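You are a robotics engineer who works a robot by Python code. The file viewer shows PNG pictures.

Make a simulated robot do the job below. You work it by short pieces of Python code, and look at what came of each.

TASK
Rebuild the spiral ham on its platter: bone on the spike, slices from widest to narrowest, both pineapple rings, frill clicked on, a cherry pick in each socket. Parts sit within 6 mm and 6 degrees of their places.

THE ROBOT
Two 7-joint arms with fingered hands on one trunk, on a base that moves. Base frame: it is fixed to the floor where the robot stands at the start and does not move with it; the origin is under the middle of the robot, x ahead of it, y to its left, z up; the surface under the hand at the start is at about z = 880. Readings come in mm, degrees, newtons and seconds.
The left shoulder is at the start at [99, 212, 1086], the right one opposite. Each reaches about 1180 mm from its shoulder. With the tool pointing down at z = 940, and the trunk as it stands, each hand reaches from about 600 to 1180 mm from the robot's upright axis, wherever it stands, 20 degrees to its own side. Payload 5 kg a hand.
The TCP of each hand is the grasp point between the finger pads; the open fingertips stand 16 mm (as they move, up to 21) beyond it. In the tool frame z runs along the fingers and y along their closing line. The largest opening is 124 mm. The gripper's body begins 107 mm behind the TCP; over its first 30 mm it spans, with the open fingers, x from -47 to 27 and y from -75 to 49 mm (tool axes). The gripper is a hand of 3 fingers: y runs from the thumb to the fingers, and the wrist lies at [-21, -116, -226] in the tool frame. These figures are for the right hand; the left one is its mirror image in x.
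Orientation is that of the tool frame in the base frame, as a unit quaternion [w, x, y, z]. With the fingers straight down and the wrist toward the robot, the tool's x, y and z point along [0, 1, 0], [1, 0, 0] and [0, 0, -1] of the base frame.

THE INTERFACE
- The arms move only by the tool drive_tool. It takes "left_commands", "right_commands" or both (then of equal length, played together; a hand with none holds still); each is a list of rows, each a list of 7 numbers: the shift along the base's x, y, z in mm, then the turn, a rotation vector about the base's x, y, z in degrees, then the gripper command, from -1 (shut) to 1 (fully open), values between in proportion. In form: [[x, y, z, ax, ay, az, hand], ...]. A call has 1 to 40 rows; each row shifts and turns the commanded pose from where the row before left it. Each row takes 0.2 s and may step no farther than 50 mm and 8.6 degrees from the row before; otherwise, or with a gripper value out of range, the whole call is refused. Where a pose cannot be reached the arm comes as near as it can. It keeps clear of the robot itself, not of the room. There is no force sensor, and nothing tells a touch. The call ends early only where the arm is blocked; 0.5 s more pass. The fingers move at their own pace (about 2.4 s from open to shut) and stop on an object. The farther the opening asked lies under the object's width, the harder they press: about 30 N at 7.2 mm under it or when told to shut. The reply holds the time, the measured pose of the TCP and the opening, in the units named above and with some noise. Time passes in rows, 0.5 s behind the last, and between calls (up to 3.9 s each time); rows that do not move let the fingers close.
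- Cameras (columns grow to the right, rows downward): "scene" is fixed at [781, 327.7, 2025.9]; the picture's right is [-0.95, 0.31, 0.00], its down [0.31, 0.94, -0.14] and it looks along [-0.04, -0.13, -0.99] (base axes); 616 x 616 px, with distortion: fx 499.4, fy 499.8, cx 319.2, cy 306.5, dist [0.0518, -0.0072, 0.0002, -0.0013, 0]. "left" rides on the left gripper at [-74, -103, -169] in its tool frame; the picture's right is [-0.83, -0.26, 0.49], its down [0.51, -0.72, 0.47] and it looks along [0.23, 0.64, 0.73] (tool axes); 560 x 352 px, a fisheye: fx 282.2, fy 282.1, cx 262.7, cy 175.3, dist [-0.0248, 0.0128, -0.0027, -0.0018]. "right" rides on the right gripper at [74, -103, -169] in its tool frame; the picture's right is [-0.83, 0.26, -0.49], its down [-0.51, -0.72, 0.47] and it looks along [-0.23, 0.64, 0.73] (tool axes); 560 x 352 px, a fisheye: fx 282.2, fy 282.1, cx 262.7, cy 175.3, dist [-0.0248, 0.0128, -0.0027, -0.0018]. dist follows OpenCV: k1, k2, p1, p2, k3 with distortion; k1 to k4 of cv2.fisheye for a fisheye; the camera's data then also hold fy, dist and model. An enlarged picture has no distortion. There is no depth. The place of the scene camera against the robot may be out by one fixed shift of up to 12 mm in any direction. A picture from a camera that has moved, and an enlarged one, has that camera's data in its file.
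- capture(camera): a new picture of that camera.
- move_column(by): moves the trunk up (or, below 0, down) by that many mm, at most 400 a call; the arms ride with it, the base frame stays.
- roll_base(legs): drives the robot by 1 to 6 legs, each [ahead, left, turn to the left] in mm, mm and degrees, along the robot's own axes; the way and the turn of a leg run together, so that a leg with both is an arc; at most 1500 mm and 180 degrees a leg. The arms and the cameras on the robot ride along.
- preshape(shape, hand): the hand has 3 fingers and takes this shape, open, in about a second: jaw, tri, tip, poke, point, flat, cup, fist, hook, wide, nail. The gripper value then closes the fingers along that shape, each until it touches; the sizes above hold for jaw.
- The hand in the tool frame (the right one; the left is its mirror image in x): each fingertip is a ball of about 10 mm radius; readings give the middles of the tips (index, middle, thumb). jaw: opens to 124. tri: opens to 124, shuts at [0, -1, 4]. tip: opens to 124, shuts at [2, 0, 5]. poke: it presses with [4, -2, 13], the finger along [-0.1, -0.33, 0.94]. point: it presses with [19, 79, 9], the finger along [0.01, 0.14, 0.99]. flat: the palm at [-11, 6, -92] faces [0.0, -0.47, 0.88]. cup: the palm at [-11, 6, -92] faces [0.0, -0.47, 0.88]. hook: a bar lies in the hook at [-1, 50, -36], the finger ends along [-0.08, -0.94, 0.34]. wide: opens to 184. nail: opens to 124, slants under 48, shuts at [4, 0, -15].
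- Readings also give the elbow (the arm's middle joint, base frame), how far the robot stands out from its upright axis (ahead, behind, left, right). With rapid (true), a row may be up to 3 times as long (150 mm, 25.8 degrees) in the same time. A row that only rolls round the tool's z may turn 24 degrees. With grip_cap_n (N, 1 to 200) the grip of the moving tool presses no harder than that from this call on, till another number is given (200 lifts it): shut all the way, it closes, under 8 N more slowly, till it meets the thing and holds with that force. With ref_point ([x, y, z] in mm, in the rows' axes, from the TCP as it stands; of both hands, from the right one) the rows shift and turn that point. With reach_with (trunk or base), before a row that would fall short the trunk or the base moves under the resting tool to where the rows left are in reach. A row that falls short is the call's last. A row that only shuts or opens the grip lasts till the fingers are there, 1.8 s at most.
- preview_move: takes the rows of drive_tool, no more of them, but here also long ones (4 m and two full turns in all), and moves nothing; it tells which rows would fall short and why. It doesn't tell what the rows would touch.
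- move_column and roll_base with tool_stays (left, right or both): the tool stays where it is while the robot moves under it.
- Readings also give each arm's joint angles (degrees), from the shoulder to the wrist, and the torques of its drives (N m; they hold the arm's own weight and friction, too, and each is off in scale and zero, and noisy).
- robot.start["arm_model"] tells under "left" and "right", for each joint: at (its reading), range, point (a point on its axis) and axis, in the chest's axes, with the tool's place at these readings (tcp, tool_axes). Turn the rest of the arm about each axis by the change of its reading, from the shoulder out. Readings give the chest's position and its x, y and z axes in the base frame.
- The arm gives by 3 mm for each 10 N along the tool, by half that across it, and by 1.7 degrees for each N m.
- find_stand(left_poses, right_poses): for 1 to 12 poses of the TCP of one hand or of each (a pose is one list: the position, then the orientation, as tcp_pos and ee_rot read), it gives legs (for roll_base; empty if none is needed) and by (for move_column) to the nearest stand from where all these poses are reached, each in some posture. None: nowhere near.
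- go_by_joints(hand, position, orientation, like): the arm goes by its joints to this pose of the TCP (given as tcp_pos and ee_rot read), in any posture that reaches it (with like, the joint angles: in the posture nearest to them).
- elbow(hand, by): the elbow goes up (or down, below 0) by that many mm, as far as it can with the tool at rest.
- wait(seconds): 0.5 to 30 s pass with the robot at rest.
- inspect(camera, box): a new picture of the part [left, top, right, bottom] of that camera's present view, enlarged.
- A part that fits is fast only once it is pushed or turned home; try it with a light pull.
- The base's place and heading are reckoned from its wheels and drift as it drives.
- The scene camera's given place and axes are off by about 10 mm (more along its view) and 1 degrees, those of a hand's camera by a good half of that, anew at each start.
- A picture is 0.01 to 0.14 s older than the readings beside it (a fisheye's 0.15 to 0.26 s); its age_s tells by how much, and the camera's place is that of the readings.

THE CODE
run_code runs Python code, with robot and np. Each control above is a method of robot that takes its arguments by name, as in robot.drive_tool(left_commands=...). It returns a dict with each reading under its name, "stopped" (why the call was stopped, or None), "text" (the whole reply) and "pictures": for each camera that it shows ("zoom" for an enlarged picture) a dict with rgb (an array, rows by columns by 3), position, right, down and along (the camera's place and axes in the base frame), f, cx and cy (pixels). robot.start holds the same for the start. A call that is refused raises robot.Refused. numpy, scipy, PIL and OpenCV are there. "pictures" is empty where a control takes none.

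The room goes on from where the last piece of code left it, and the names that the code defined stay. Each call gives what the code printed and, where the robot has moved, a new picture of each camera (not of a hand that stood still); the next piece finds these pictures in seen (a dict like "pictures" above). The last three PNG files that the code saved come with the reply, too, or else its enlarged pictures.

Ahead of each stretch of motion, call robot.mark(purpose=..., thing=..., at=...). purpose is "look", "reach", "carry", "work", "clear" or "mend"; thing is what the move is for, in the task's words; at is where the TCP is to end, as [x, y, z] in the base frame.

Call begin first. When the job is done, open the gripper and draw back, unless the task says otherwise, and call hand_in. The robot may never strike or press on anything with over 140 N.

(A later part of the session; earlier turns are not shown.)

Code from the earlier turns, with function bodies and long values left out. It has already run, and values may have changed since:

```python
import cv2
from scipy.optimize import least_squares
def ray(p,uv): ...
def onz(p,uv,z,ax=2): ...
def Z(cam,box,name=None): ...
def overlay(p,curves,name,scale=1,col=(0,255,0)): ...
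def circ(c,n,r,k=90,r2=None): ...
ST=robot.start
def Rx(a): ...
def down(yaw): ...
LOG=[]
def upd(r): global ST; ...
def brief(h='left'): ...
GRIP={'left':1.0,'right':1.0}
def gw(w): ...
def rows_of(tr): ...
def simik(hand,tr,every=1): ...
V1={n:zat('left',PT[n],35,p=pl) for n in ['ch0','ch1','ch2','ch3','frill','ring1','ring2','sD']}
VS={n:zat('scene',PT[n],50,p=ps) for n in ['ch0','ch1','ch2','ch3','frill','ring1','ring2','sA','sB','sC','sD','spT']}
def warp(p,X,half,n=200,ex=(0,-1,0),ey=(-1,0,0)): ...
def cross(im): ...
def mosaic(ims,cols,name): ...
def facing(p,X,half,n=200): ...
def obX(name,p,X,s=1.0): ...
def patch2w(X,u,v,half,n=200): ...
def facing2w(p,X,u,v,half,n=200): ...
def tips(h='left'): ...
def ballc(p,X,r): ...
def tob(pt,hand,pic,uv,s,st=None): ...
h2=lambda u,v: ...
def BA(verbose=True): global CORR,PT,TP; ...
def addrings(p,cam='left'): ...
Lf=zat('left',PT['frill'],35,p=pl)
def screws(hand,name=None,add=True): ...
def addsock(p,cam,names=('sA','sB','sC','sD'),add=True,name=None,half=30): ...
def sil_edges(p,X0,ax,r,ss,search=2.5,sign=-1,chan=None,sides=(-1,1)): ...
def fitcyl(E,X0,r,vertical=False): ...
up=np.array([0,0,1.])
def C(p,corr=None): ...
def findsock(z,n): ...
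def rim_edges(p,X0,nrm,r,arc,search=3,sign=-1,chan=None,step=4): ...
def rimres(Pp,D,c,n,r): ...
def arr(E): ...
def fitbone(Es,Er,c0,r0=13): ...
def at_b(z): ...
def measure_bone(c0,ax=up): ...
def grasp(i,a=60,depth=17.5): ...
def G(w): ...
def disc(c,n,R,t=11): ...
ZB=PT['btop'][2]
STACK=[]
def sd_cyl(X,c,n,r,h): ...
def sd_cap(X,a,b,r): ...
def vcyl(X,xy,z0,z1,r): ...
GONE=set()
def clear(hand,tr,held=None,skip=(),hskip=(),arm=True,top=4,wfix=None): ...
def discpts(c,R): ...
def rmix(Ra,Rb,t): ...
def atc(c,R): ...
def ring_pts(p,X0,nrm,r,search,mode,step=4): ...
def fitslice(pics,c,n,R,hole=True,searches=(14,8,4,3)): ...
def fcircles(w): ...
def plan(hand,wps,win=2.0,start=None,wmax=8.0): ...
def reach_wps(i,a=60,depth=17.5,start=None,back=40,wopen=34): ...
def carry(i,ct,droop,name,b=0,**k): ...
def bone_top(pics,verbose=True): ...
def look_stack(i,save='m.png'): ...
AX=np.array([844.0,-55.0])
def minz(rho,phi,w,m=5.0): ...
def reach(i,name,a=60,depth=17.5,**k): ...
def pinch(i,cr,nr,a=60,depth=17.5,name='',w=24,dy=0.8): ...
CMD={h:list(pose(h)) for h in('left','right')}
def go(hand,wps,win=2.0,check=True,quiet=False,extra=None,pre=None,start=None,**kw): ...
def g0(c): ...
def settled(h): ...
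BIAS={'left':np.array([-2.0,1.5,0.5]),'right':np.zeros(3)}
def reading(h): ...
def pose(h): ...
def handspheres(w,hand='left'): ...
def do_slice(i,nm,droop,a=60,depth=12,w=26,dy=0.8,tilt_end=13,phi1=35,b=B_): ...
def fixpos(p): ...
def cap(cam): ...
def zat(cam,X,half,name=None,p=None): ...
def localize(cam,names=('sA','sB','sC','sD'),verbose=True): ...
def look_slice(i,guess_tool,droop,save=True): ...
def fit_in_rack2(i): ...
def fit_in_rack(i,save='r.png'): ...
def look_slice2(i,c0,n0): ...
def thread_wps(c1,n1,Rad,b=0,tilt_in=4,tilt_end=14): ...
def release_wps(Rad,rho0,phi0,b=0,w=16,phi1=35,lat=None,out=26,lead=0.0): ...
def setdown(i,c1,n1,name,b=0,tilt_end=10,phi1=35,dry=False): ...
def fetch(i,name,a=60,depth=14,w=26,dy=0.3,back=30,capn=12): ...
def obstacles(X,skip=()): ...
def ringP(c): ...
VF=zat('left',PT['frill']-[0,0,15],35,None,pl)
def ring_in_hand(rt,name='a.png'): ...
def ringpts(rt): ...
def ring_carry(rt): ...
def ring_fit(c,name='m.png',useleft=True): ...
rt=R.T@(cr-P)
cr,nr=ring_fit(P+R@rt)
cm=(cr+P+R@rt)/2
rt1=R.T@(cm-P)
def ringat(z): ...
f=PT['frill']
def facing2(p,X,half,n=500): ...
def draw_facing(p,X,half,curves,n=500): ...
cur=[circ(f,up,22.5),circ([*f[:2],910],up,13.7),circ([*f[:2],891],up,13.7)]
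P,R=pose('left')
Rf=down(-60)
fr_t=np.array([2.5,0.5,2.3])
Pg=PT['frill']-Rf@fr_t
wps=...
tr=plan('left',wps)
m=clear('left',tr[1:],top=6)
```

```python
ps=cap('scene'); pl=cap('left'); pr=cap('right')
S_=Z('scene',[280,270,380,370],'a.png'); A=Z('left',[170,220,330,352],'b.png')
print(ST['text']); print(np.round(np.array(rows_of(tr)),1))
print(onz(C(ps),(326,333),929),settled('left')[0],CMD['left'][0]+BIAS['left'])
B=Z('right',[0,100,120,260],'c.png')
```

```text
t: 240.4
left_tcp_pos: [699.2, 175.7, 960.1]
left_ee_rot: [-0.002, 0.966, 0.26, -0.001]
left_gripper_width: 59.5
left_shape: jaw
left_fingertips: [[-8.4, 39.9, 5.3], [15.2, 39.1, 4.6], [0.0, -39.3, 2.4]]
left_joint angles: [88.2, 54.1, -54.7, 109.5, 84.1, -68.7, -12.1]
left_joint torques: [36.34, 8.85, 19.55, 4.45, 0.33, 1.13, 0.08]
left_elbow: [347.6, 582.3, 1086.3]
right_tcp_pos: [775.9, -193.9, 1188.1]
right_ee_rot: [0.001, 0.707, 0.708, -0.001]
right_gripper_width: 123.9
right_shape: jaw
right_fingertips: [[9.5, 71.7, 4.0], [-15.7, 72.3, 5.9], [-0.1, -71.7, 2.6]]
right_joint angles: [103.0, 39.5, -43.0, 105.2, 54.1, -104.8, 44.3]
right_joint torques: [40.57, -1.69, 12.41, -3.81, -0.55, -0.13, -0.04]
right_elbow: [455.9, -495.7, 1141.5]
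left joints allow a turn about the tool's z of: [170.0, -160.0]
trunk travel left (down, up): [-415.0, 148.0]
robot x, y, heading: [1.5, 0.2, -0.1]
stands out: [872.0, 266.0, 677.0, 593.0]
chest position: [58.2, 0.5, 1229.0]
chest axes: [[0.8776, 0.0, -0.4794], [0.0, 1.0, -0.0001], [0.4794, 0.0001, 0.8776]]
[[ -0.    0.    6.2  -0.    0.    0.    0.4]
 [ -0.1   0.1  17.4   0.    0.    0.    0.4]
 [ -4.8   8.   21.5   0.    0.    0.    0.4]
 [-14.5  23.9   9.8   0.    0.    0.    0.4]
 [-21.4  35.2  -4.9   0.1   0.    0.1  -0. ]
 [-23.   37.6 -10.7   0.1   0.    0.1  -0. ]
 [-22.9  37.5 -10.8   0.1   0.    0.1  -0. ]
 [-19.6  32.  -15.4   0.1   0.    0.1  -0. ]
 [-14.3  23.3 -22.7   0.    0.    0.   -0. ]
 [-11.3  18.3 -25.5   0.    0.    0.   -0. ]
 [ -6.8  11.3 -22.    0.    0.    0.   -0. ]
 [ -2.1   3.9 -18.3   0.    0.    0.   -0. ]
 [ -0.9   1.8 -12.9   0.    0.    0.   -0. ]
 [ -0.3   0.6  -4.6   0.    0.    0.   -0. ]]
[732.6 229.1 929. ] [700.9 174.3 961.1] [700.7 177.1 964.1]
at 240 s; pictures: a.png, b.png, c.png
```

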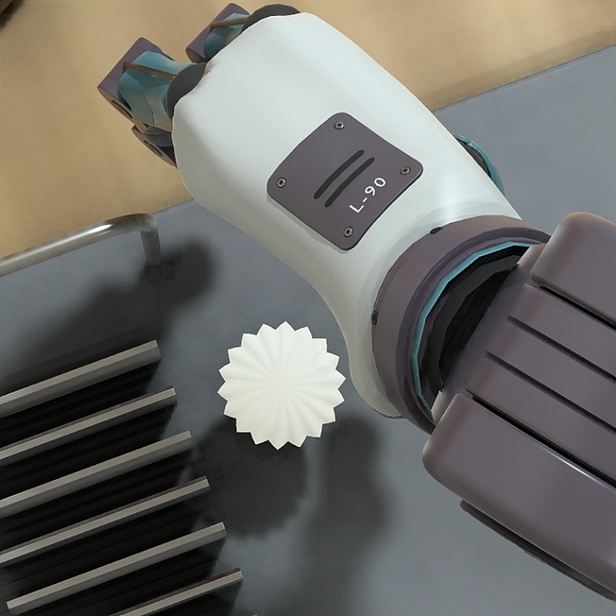

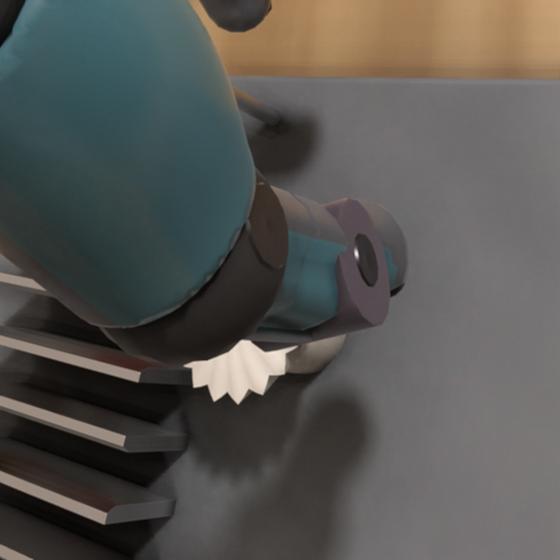

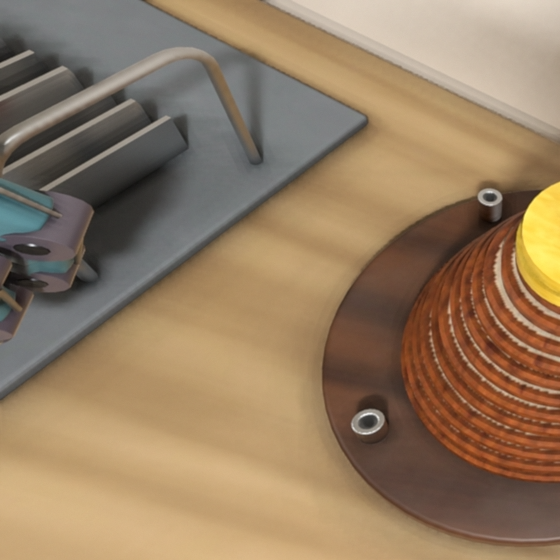

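```python
def star(p,X,verbose=True):
    """centre of the frill's top on the plane through X, from its bright area"""
    n=400; im=warp(p,X,32,n).astype(float); g=im.mean(2); th=0.8*np.percentile(g[170:230,170:230],50)
    m=((g>th)&(im[...,2]>0.75*im[...,0])).astype(np.uint8); k,lab=cv2.connectedComponents(m); m=(lab==lab[200,200]).astype(np.uint8)
    cs=max(cv2.findContours(m,cv2.RETR_EXTERNAL,cv2.CHAIN_APPROX_NONE)[0],key=len)[:,0,:].astype(float)
    s=least_squares(lambda y:np.hypot(cs[:,0]-y[0],cs[:,1]-y[1])-y[2],[200,200,130],loss='cauchy',f_scale=10)
    c=X+(s.x[0]-199.5)*0.16*np.array([0,-1,0])+(s.x[1]-199.5)*0.16*np.array([-1,0,0])
    if verbose: print(p['cam'],'star',c,'r %.2f'%(s.x[2]*0.16))
    return c
f=star(S_,np.array([732.6,229.1,929.])); star(VS['frill'],PT['frill']); PT['frill']=f; screws('left',add=False)
for yaw in(-100,-110,-120):
    Rf=down(yaw); Pg=f-Rf@fr_t; clear('left',plan('left',[(Pg,Rf,gw(60),12)],start=(Pg+[0,0,35],Rf)),arm=False,top=4)
Rf=down(-112); Pg=f-Rf@fr_t; P,R=pose('left')
wps=[(P+[-4,22,14],rmix(R,Rf,.45),gw(60),25),(Pg+[0,0,36],Rf,gw(60),20)]
tr=plan('left',wps); m=clear('left',tr,top=5); simik('left',tr,4)
```

```text
scene star [732.9 227.7 929. ] r 20.88
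scene star [703.2 177.6 929. ] r 20.89
screws [([0.3, -0.4, -0.3], 0.68), ([0.4, -0.3, -0.3], 0.63), ([0.3, -0.3, -0.3], 0.73), ([0.4, -0.3, -0.3], 0.73)]
5 rows; clear: [('frill', 6.6, 'row', 4, 'pt', 10), ('handleA', 9.2, 'row', 5, 'pt', 8), ('slots', 17.3, 'row', 5, 'pt', 10), ('table', 22.3, 'row', 5, 'pt', 19)] ikerr 0 
5 rows; clear: [('frill', 6.6, 'row', 5, 'pt', 10), ('slots', 10.7, 'row', 5, 'pt', 19), ('handleA', 17.8, 'row', 5, 'pt', 8), ('table', 22.3, 'row', 5, 'pt', 19)] ikerr 0 
5 rows; clear: [('slots', 4.2, 'row', 5, 'pt', 19), ('frill', 6.6, 'row', 5, 'pt', 10), ('table', 22.3, 'row', 5, 'pt', 19), ('handleA', 25.9, 'row', 5, 'pt', 9)] ikerr 0 
9 rows; clear: [('handleA', 20.5, 'row', 1, 'pt', 5), ('frill', 21.6, 'row', 7, 'pt', 19), ('slots', 31.6, 'row', 9, 'pt', 19), ('table', 51.7, 'row', 1, 'pt', 19), ('platter', 102.7, 'row', 1, 'pt', 6)] ikerr 0.0 j6min -97
0 [699.2 175.7 960.1] -0.03 [ 88.1  54.2 -54.7 109.6  84.  -68.6 -12.1] 0.0 elb [ 348.1  582.8 1082.9]
4 [697.4 196.9 972.2] -0.03 [ 89.4  52.2 -52.7 101.9  98.6 -77.6 -39.6] 0.0 elb [ 362.   572.5 1083.8]
8 [728.3 227.  967.8] -0.03 [ 93.4  45.1 -53.7  86.  106.7 -95.2 -70.7] 0.0 elb [ 408.9  530.4 1085.4]
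9 [730.7 229.1 967.3] -0.03 [ 93.7  44.5 -53.9  84.8 106.9 -96.5 -72.7] 0.0 elb [ 412.5  527.  1086.2]
at 240 s; pictures: 1027_zoom.png
```

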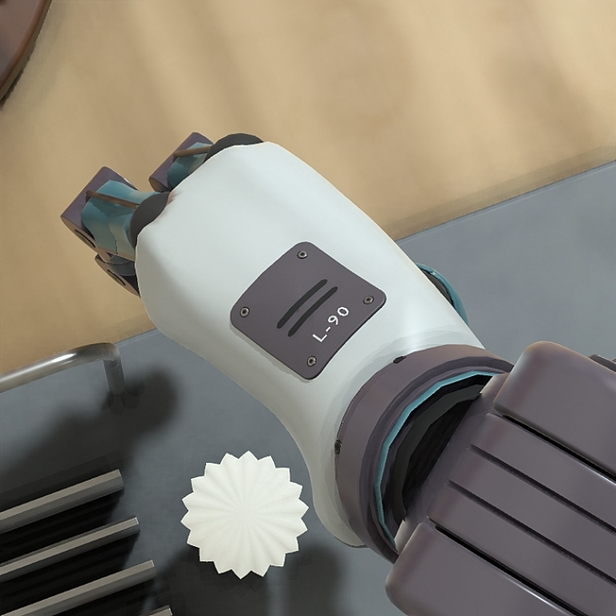

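```python
Rf=down(-106); Pg=f-Rf@fr_t; P,R=pose('left')
wps=[(P+[-3,22,12],rmix(R,Rf,.45),gw(60),25),(Pg+[0,0,35],Rf,gw(60),20)]
m=clear('left',plan('left',wps),top=3); assert m>10
robot.mark(purpose='mend',thing='frill',at=Pg.tolist()); go('left',wps); print(Pg,ST['left_joint torques'])
```

```text
8 rows; clear: [('handleA', 15.8, 'row', 8, 'pt', 6), ('frill', 20.7, 'row', 6, 'pt', 19), ('slots', 33.1, 'row', 8, 'pt', 19)] ikerr 0.0 j6min -93
8 rows
t 242.3 stopped None left [731.8 230.3 969.6] z [0.004, -0.003, -1.0] y [-0.273, -0.962, 0.001] w 59.5
  q [92.8, 46.1, -53.5, 86.8, 106.1, -92.6, -67.9] elbow [403.8, 537.7, 1087.1] chest [58.0, -0.0, 1230.3] base [1.5, 0.2, -0.1]
  bias [-2.4  1.4 -0.2]
[730.6 228.9 931.3] [42.39, 7.87, 17.63, 5.69, 1.05, 0.11, -0.04]
at 242 s; pictures: scene, left
```

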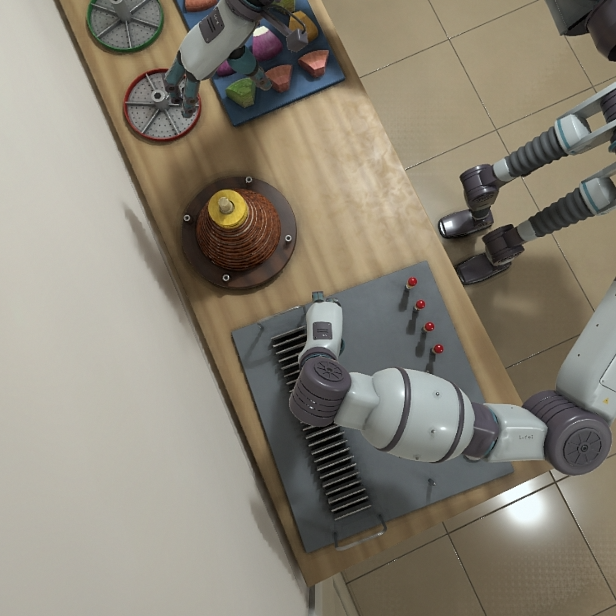

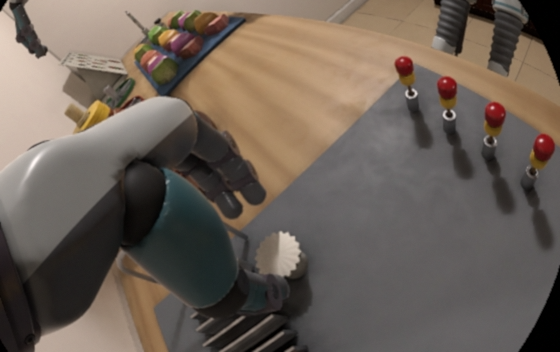

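```python
pl=cap('left'); A=zat('left',f,70,None,pl)
overlay(A,[circ(f,up,22.3),circ(f,up,19.5),circ([*f[:2],891],up,14)]+[ballc(A,X,10) for X in tips()],'a.png',2)
VP3={i:zat('left',PT['ch%d'%i]-[0,0,25],40,None,pl) for i in range(4)}; screws('left',add=False)
```

```text
screws [([-0.2, 0.5, 0.2], 0.88), ([-0.2, 0.5, 0.2], 0.71), ([-0.3, 0.5, 0.2], 0.65), ([-0.2, 0.5, 0.2], 0.68)]
at 242 s; pictures: a.png
```

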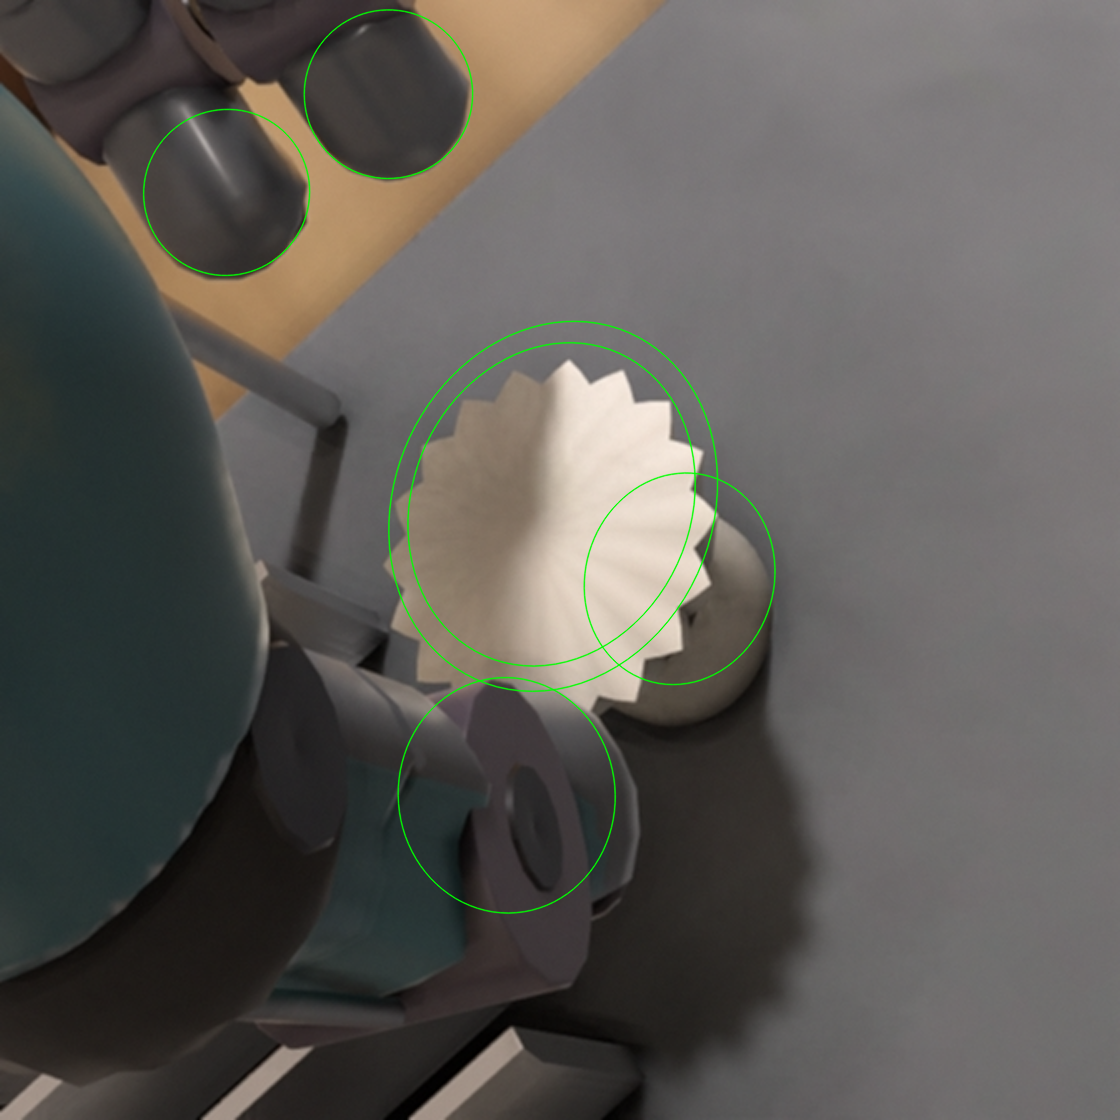

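```python
print(pl['position'],pl['position0'])
ims=[draw_facing(zat('left',PT['hf2'],30,None,pl),PT['hf2'],20,[circ(PT['hf2'],up,3.3)],400)]
for i in (0,3): c=PT['ch%d'%i]; ims.append(draw_facing(VP3[i],c-[0,0,25],40,[circ(c,up,9.5),circ([*c[:2],913],up,7),circ([*c[:2],891],up,7)],400))
ims.append(draw_facing(A,f-[0,0,5],35,[circ(f,up,22.3),circ([*f[:2],891],up,14)],400))
ps=cap('scene'); ims.append(draw_facing(zat('scene',f,40,None,ps),f,50,[circ(f,up,22.3)],400))
ims.append(draw_facing(zat('right',f,40,None,cap('right')),f,50,[circ(f,up,22.3)],400))
mosaic(ims,3,'a.png')
```

```text
[ 688.4  350.3 1137.5] [ 688.4  349.8 1135.9]
at 242 s; pictures: a.png
```

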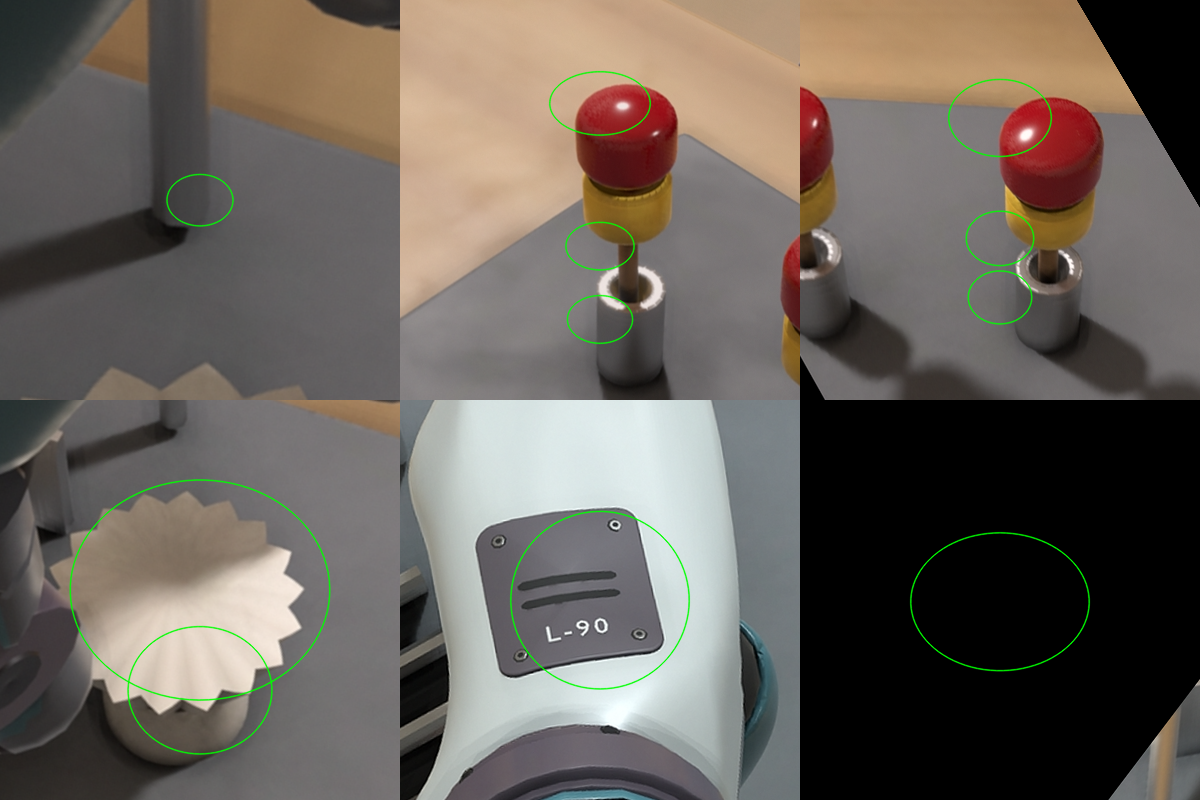

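```python
def rest():
    upd(robot.wait(seconds=0.5))
rest(); brief(); print(reading('left')[0]-CMD['left'][0])
pl=cap('left'); A=zat('left',f,70,None,pl); VP3={i:zat('left',PT['ch%d'%i]-[0,0,25],40,None,pl) for i in range(4)}
ims=[draw_facing(zat('left',PT['hf2'],30,None,pl),PT['hf2'],20,[circ(PT['hf2'],up,3.3)],400)]
for i in range(4): c=PT['ch%d'%i]; ims.append(draw_facing(VP3[i],c-[0,0,25],40,[circ(c,up,9.5),circ([*c[:2],913],up,7),circ([*c[:2],891],up,7)],400))
ims.append(draw_facing(A,f-[0,0,5],35,[circ(f,up,22.3),circ([*f[:2],891],up,14)],400))
mosaic(ims,3,'a.png')
```

```text
t 242.8 stopped None left [731.8 230.3 969.6] z [0.004, 0.001, -1.0] y [-0.271, -0.962, -0.003] w 59.5
  q [92.9, 46.1, -53.6, 86.8, 106.0, -92.6, -67.7] elbow [396.9, 537.9, 1091.9] chest [57.8, 0.1, 1230.3] base [1.5, 0.2, -0.1]
[-3.2  1.5 -1.7]
at 243 s; pictures: scene, a.png
```

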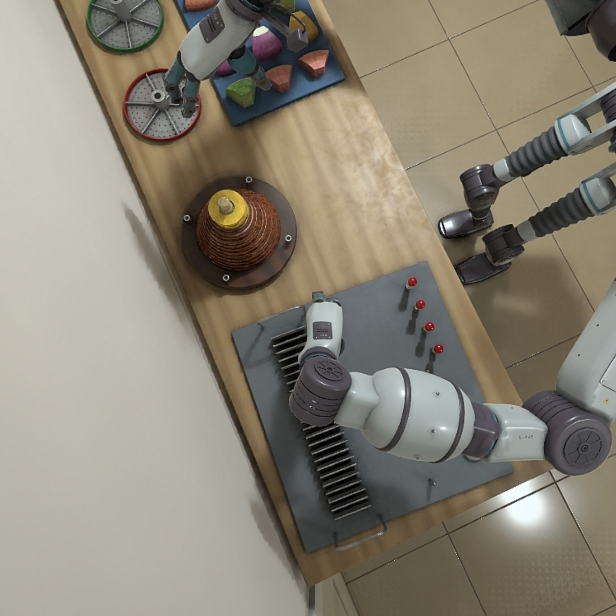

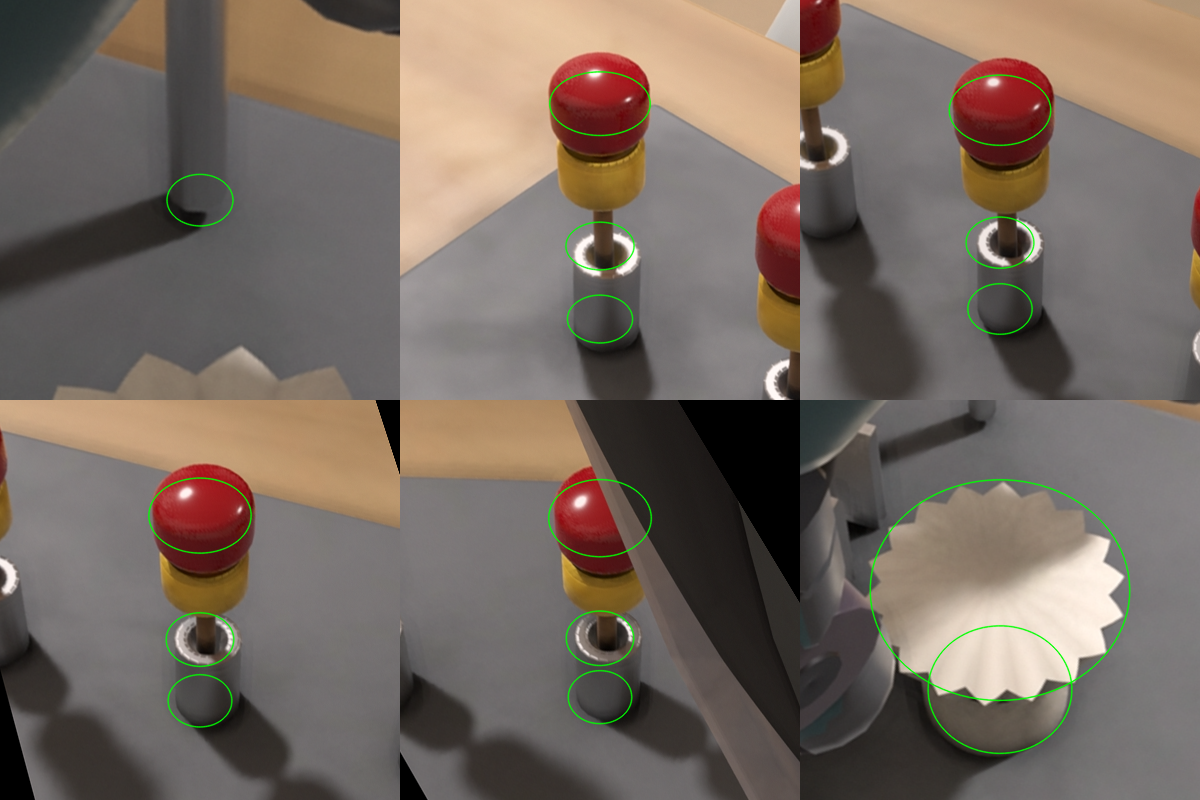

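```python
robot.mark(purpose='reach',thing='frill',at=Pg.tolist())
go('left',[(Pg+[0,0,10],Rf,gw(56),14),(Pg,Rf,gw(56),8)],extra=[G(0)],grip_cap_n=18); print(Pg,reading('left')[0],ST['left_fingertips'])
pl=cap('left'); A=zat('left',f,70,None,pl)
overlay(A,[circ(f,up,22.3),circ([*f[:2],891],up,14)]+[ballc(A,X,10) for X in tips()],'a.png',2)
```

```text
7 rows
t 245.7 stopped None left [731.1 228.9 931.3] z [-0.004, -0.001, -1.0] y [-0.279, -0.96, 0.003] w 33.9
  q [91.2, 46.0, -55.3, 86.1, 105.5, -90.5, -70.0] elbow [398.7, 532.7, 1072.7] chest [57.8, 0.6, 1228.2] base [1.5, 0.2, -0.1]
  bias [-2.   1.4 -0.1]
[730.6 228.9 931.3] [731.4 229.  929.8] [[-7.6, 23.4, 4.7], [16.3, 23.5, 3.8], [0.1, -29.2, 2.5]]
at 246 s; pictures: scene, left, a.png
```

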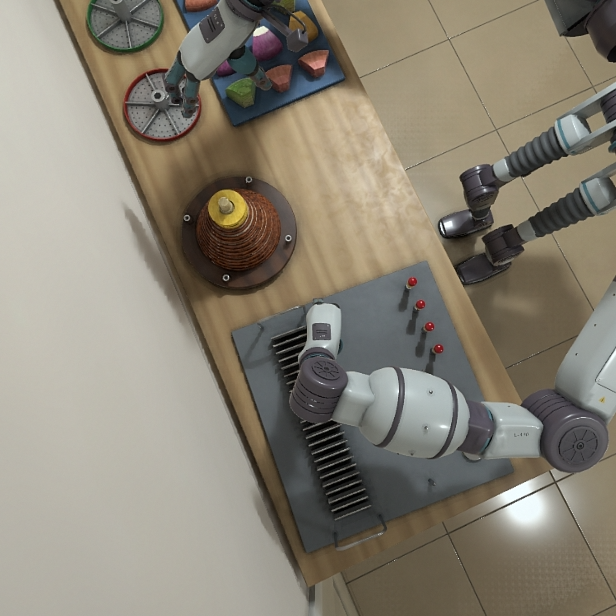

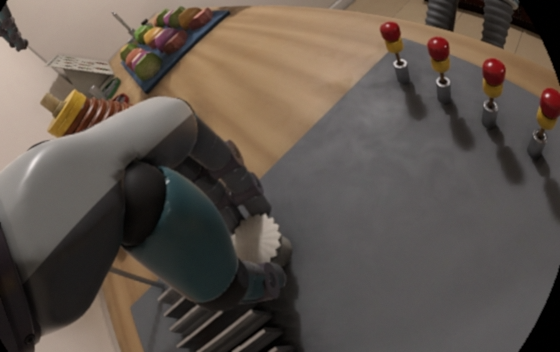

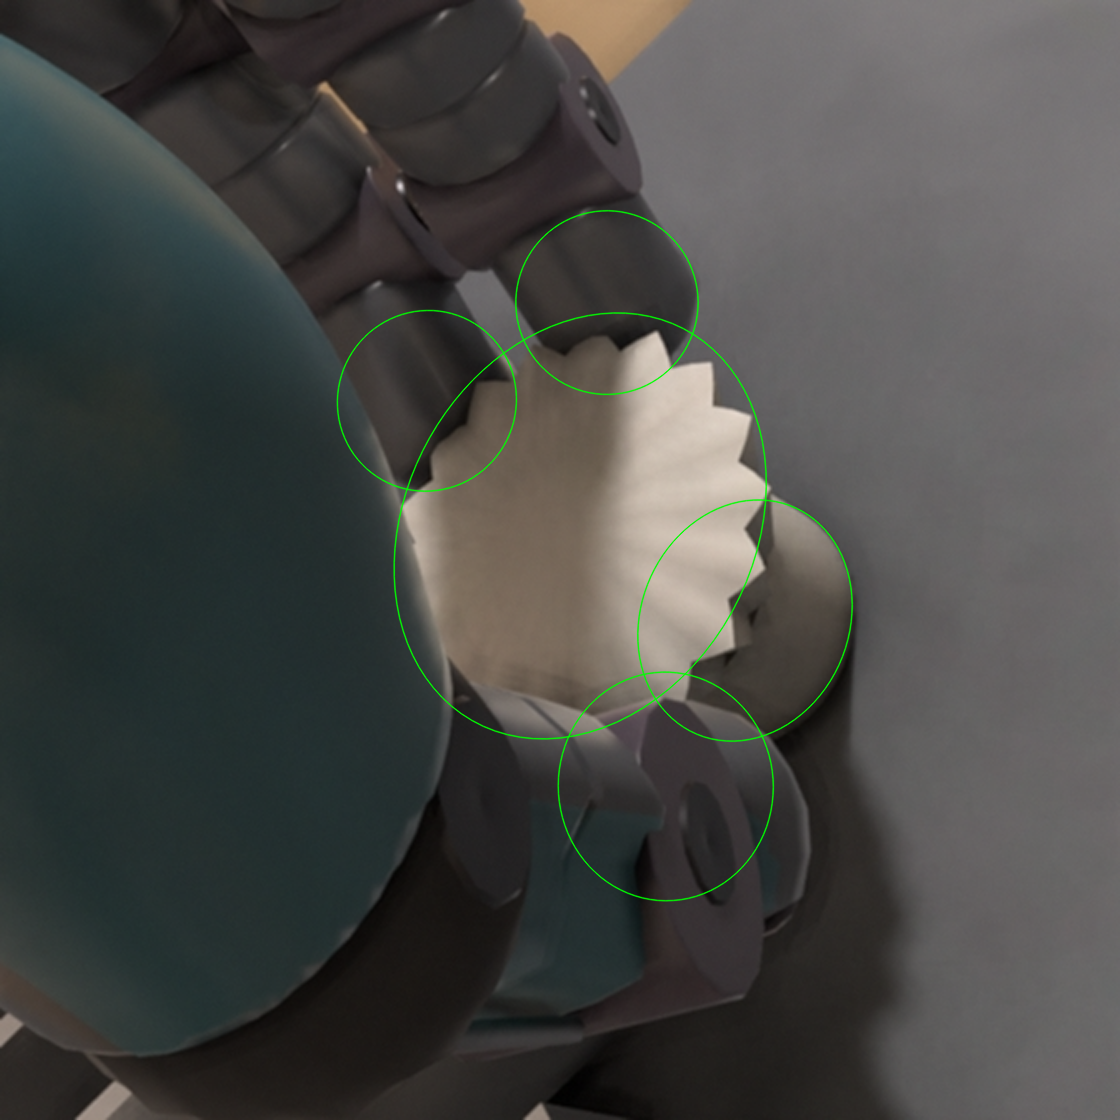

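```python
GONE.add('frill'); P,R=pose('left'); ft_=np.array([2.5,-1.0,1.8]); Rq=down(-70)
fpts=np.vstack([circ(ft_+[0,0,dz],up,r,24) for dz,r in((0,22.3),(18,14),(38,14),(38,5))])
H=np.r_[AX,ZB+11+38]-Rq@ft_
wps=[(P+[0,0,14],R,-1,9),(P+[-4,0,85],R,-1,28),([745,150,1120],rmix(R,Rq,.4),-1,42),(H+[-12,26,16],Rq,-1,42),(H+[0,0,8],Rq,-1,16),(H,Rq,-1,8)]
tr=plan('left',wps); m=clear('left',tr[2:],fpts,top=5,wfix=34); assert m>8
robot.mark(purpose='carry',thing='frill',at=(H-[0,0,36]).tolist()); go('left',wps); rest(); print(ST['left_fingertips'],reading('left')[0]-CMD['left'][0])
pl=localize('left'); pr=localize('right'); ps=localize('scene'); P,R=pose('left'); ft=P+R@ft_
A=zat('left',ft-[0,0,25],55,None,pl);B=zat('right',ft-[0,0,25],45,None,pr);Cc=zat('scene',ft-[0,0,25],45,None,ps)
cur=[circ(ft,up,22.3),circ(ft-[0,0,38],up,14),circ(np.r_[AX,1062],up,10.3),circ(np.r_[AX,1053.8],up,36.4)]
overlay(A,cur,'a.png',2);overlay(B,cur,'b.png',2);overlay(Cc,cur,'c.png',1)
```

```text
15 rows; clear: [('held-bone', 11.0, 'row', 15, 'pt', 72), ('handleA', 14.8, 'row', 1, 'pt', 7), ('held-table', 16.8, 'row', 1, 'pt', 57), ('held-slots', 19.3, 'row', 1, 'pt', 58), ('slots', 23.5, 'row', 1, 'pt', 19)] ikerr 0.0 j6min -95
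17 rows
t 249.4 stopped None left [ 841.8  -57.  1138.8] z [0.002, 0.0, -1.0] y [0.337, -0.941, 0.0] w 32.1
  q [112.8, 20.0, -60.5, 74.6, 88.3, -79.5, -18.6] elbow [538.6, 346.9, 1187.9] chest [58.7, -0.2, 1227.8] base [1.5, 0.2, -0.1]
  bias [-2.2  1.3  0.1]
[[-8.0, 23.9, 4.2], [15.2, 22.8, 4.0], [-1.0, -27.7, 3.5]] [-2.3  0.8 -0.5]
left tied to ['sA', 'sD'] [-0.05, 0.05, -0.01, 0.29, -0.01, 1.39] res 0.21
right tied to ['sA', 'sB', 'sC', 'sD'] [-0.04, -0.1, 0.02, 0.4, -0.01, 0.3] res 0.09
scene tied to ['sB', 'sC'] [0.0, 0.0, 0.0, -0.0, 0.0, -0.0] res 0.0
at 250 s; pictures: scene, left, a.png, b.png, c.png
```

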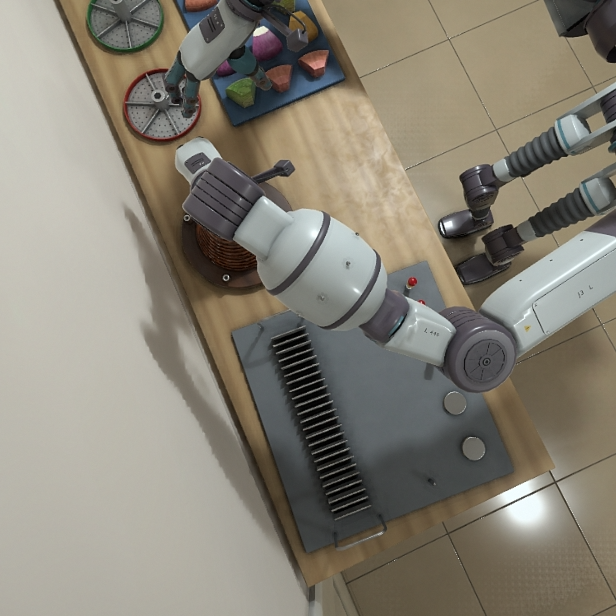

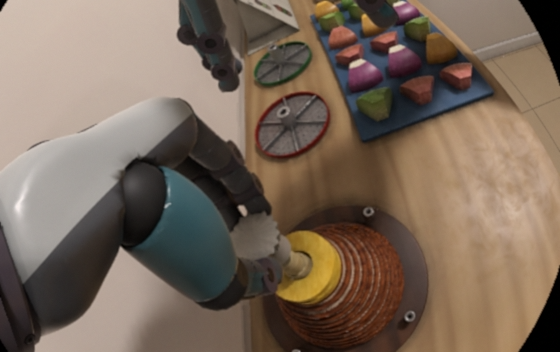

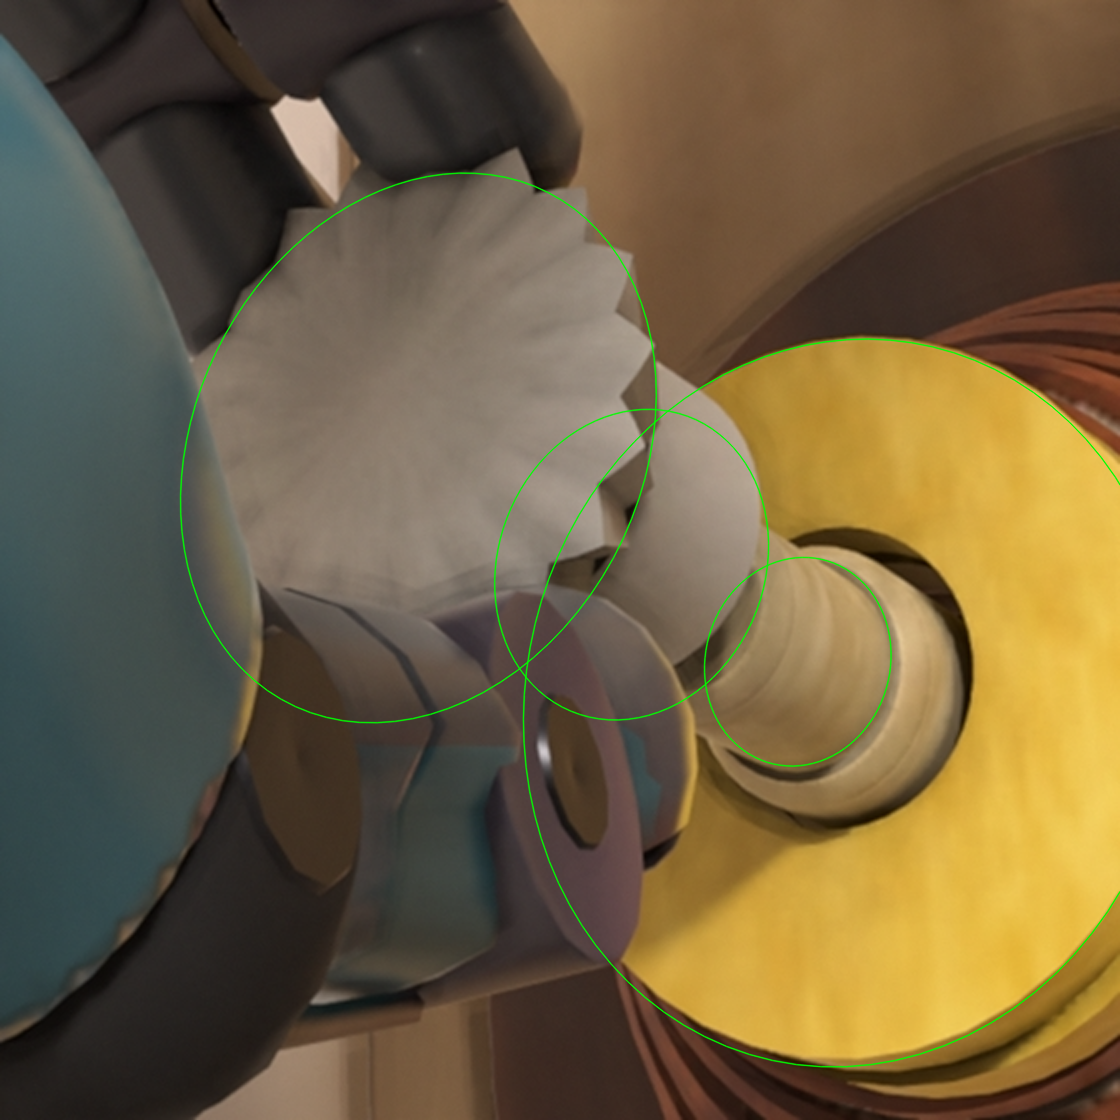

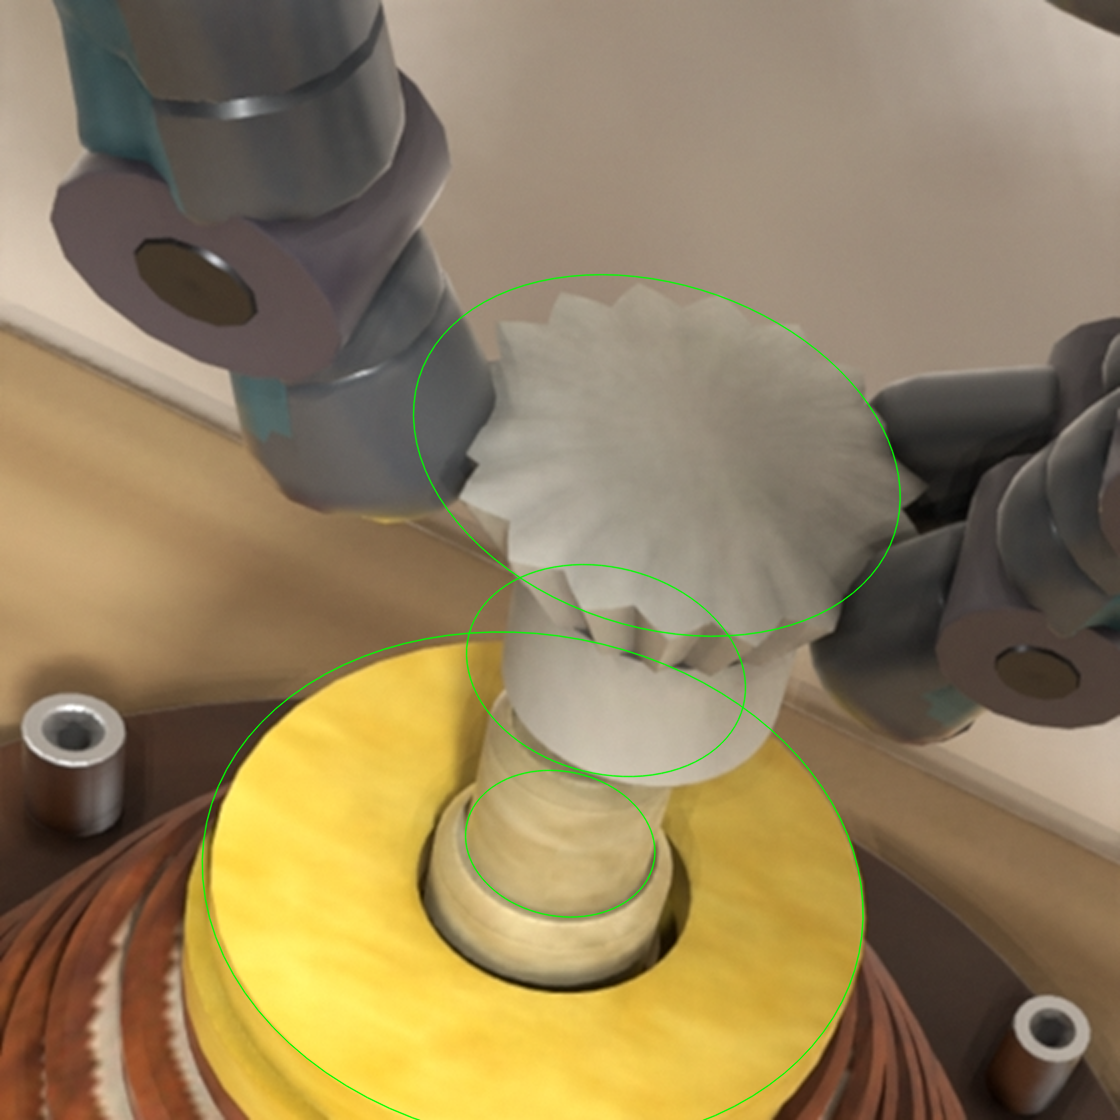

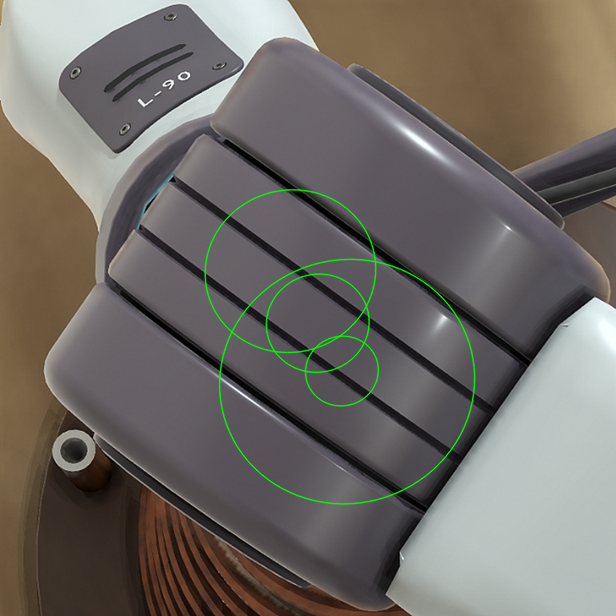

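```python
def E_of(p,pts): q=C(p); return [(q['position'],ray(q,h2(*uv)),0) for uv in pts]
tipsE=E_of(B,[(497,323),(561,293),(638,284),(718,297),(800,326),(930,488),(700,637),(636,607),(565,570),(510,528),(462,495)])+E_of(A,[(516,149),(585,189),(633,256),(653,345),(645,445),(291,211),(240,292),(192,357)])
rimE=E_of(B,[(508,685),(522,722),(560,756),(610,778),(660,786),(710,780),(750,757),(774,722)])+E_of(A,[(710,398),(735,425),(757,480),(760,530),(750,580),(720,630),(680,662)])
def fitfrill(tipsE,rimE,c0,fixh=None):
    a=arr(tipsE);b=arr(rimE)
    def f_(y):
        n=np.r_[np.radians(y[3:5]),1];n/=np.linalg.norm(n)
        return np.r_[rimres(a[0],a[1],y[:3]+n*y[5],n,22.3),rimres(b[0],b[1],y[:3],n,y[6]),(y[5]-38)*0.5,(y[6]-14)*2]
    s=least_squares(f_,[*c0,0,0,38,14],loss='soft_l1',f_scale=0.3); x=s.x; n=np.r_[np.radians(x[3:5]),1];n/=np.linalg.norm(n)
    sd=np.sqrt(np.diag(np.linalg.inv(s.jac.T@s.jac)))*0.3
    print('frill bottom',x[:3],'off',x[:2]-AX,'tilt',x[3:5],'h,r',x[5:],'sd',sd,'res',np.abs(s.fun).max().round(2)); return x[:3],n,x[5],x[6]
fb,fn,fh,frr=fitfrill(tipsE,rimE,ft-[0,0,38])
for it in range(2):
    rimE=[e for e in rim_edges(B,fb,fn,frr,(-70,70),1.0,sign=0)]+[e for e in rim_edges(A,fb,fn,frr,(-25,70),1.0,sign=0)]
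    fb,fn,fh,frr=fitfrill(tipsE*2,rimE,fb)
# the stub in the same two views
Es=rim_edges(B,np.r_[AX,1062.],up,10.4,(-70,70),1.0,sign=0)+rim_edges(A,np.r_[AX,1062.],up,10.4,(-60,60),1.2,sign=0); a=arr(Es)
s=least_squares(lambda y:np.r_[rimres(a[0],a[1],y[:3],up,y[3]),(y[3]-10.4)],[*AX,1062,10.4],loss='cauchy',f_scale=0.2); print('stub base',s.x,np.median(np.abs(s.fun))); stub=s.x
cur=[circ(fb+fn*fh,fn,22.3),circ(fb,fn,frr),circ(stub[:3],up,stub[3])]
overlay(A,cur,'a.png',2);overlay(B,cur,'b.png',2)
```

```text
frill bottom [ 844.4  -58.5 1099.3] off [ 0.4 -3.5] tilt [0.1 0.9] h,r [38.2 14. ] sd [0.3 0.2 0.4 0.5 0.5 0.4 0.1] res 2.03
frill bottom [ 844.4  -58.5 1099.5] off [ 0.4 -3.5] tilt [0.1 0.9] h,r [38.1 14. ] sd [0.2 0.1 0.3 0.4 0.3 0.3 0.1] res 2.01
frill bottom [ 844.4  -58.5 1099.5] off [ 0.4 -3.5] tilt [0.1 0.9] h,r [38.1 14. ] sd [0.2 0.1 0.3 0.4 0.3 0.3 0.1] res 2.01
stub base [ 844.2  -54.6 1061.2   10.9] 0.061456128832738766
at 250 s; pictures: a.png, b.png
```

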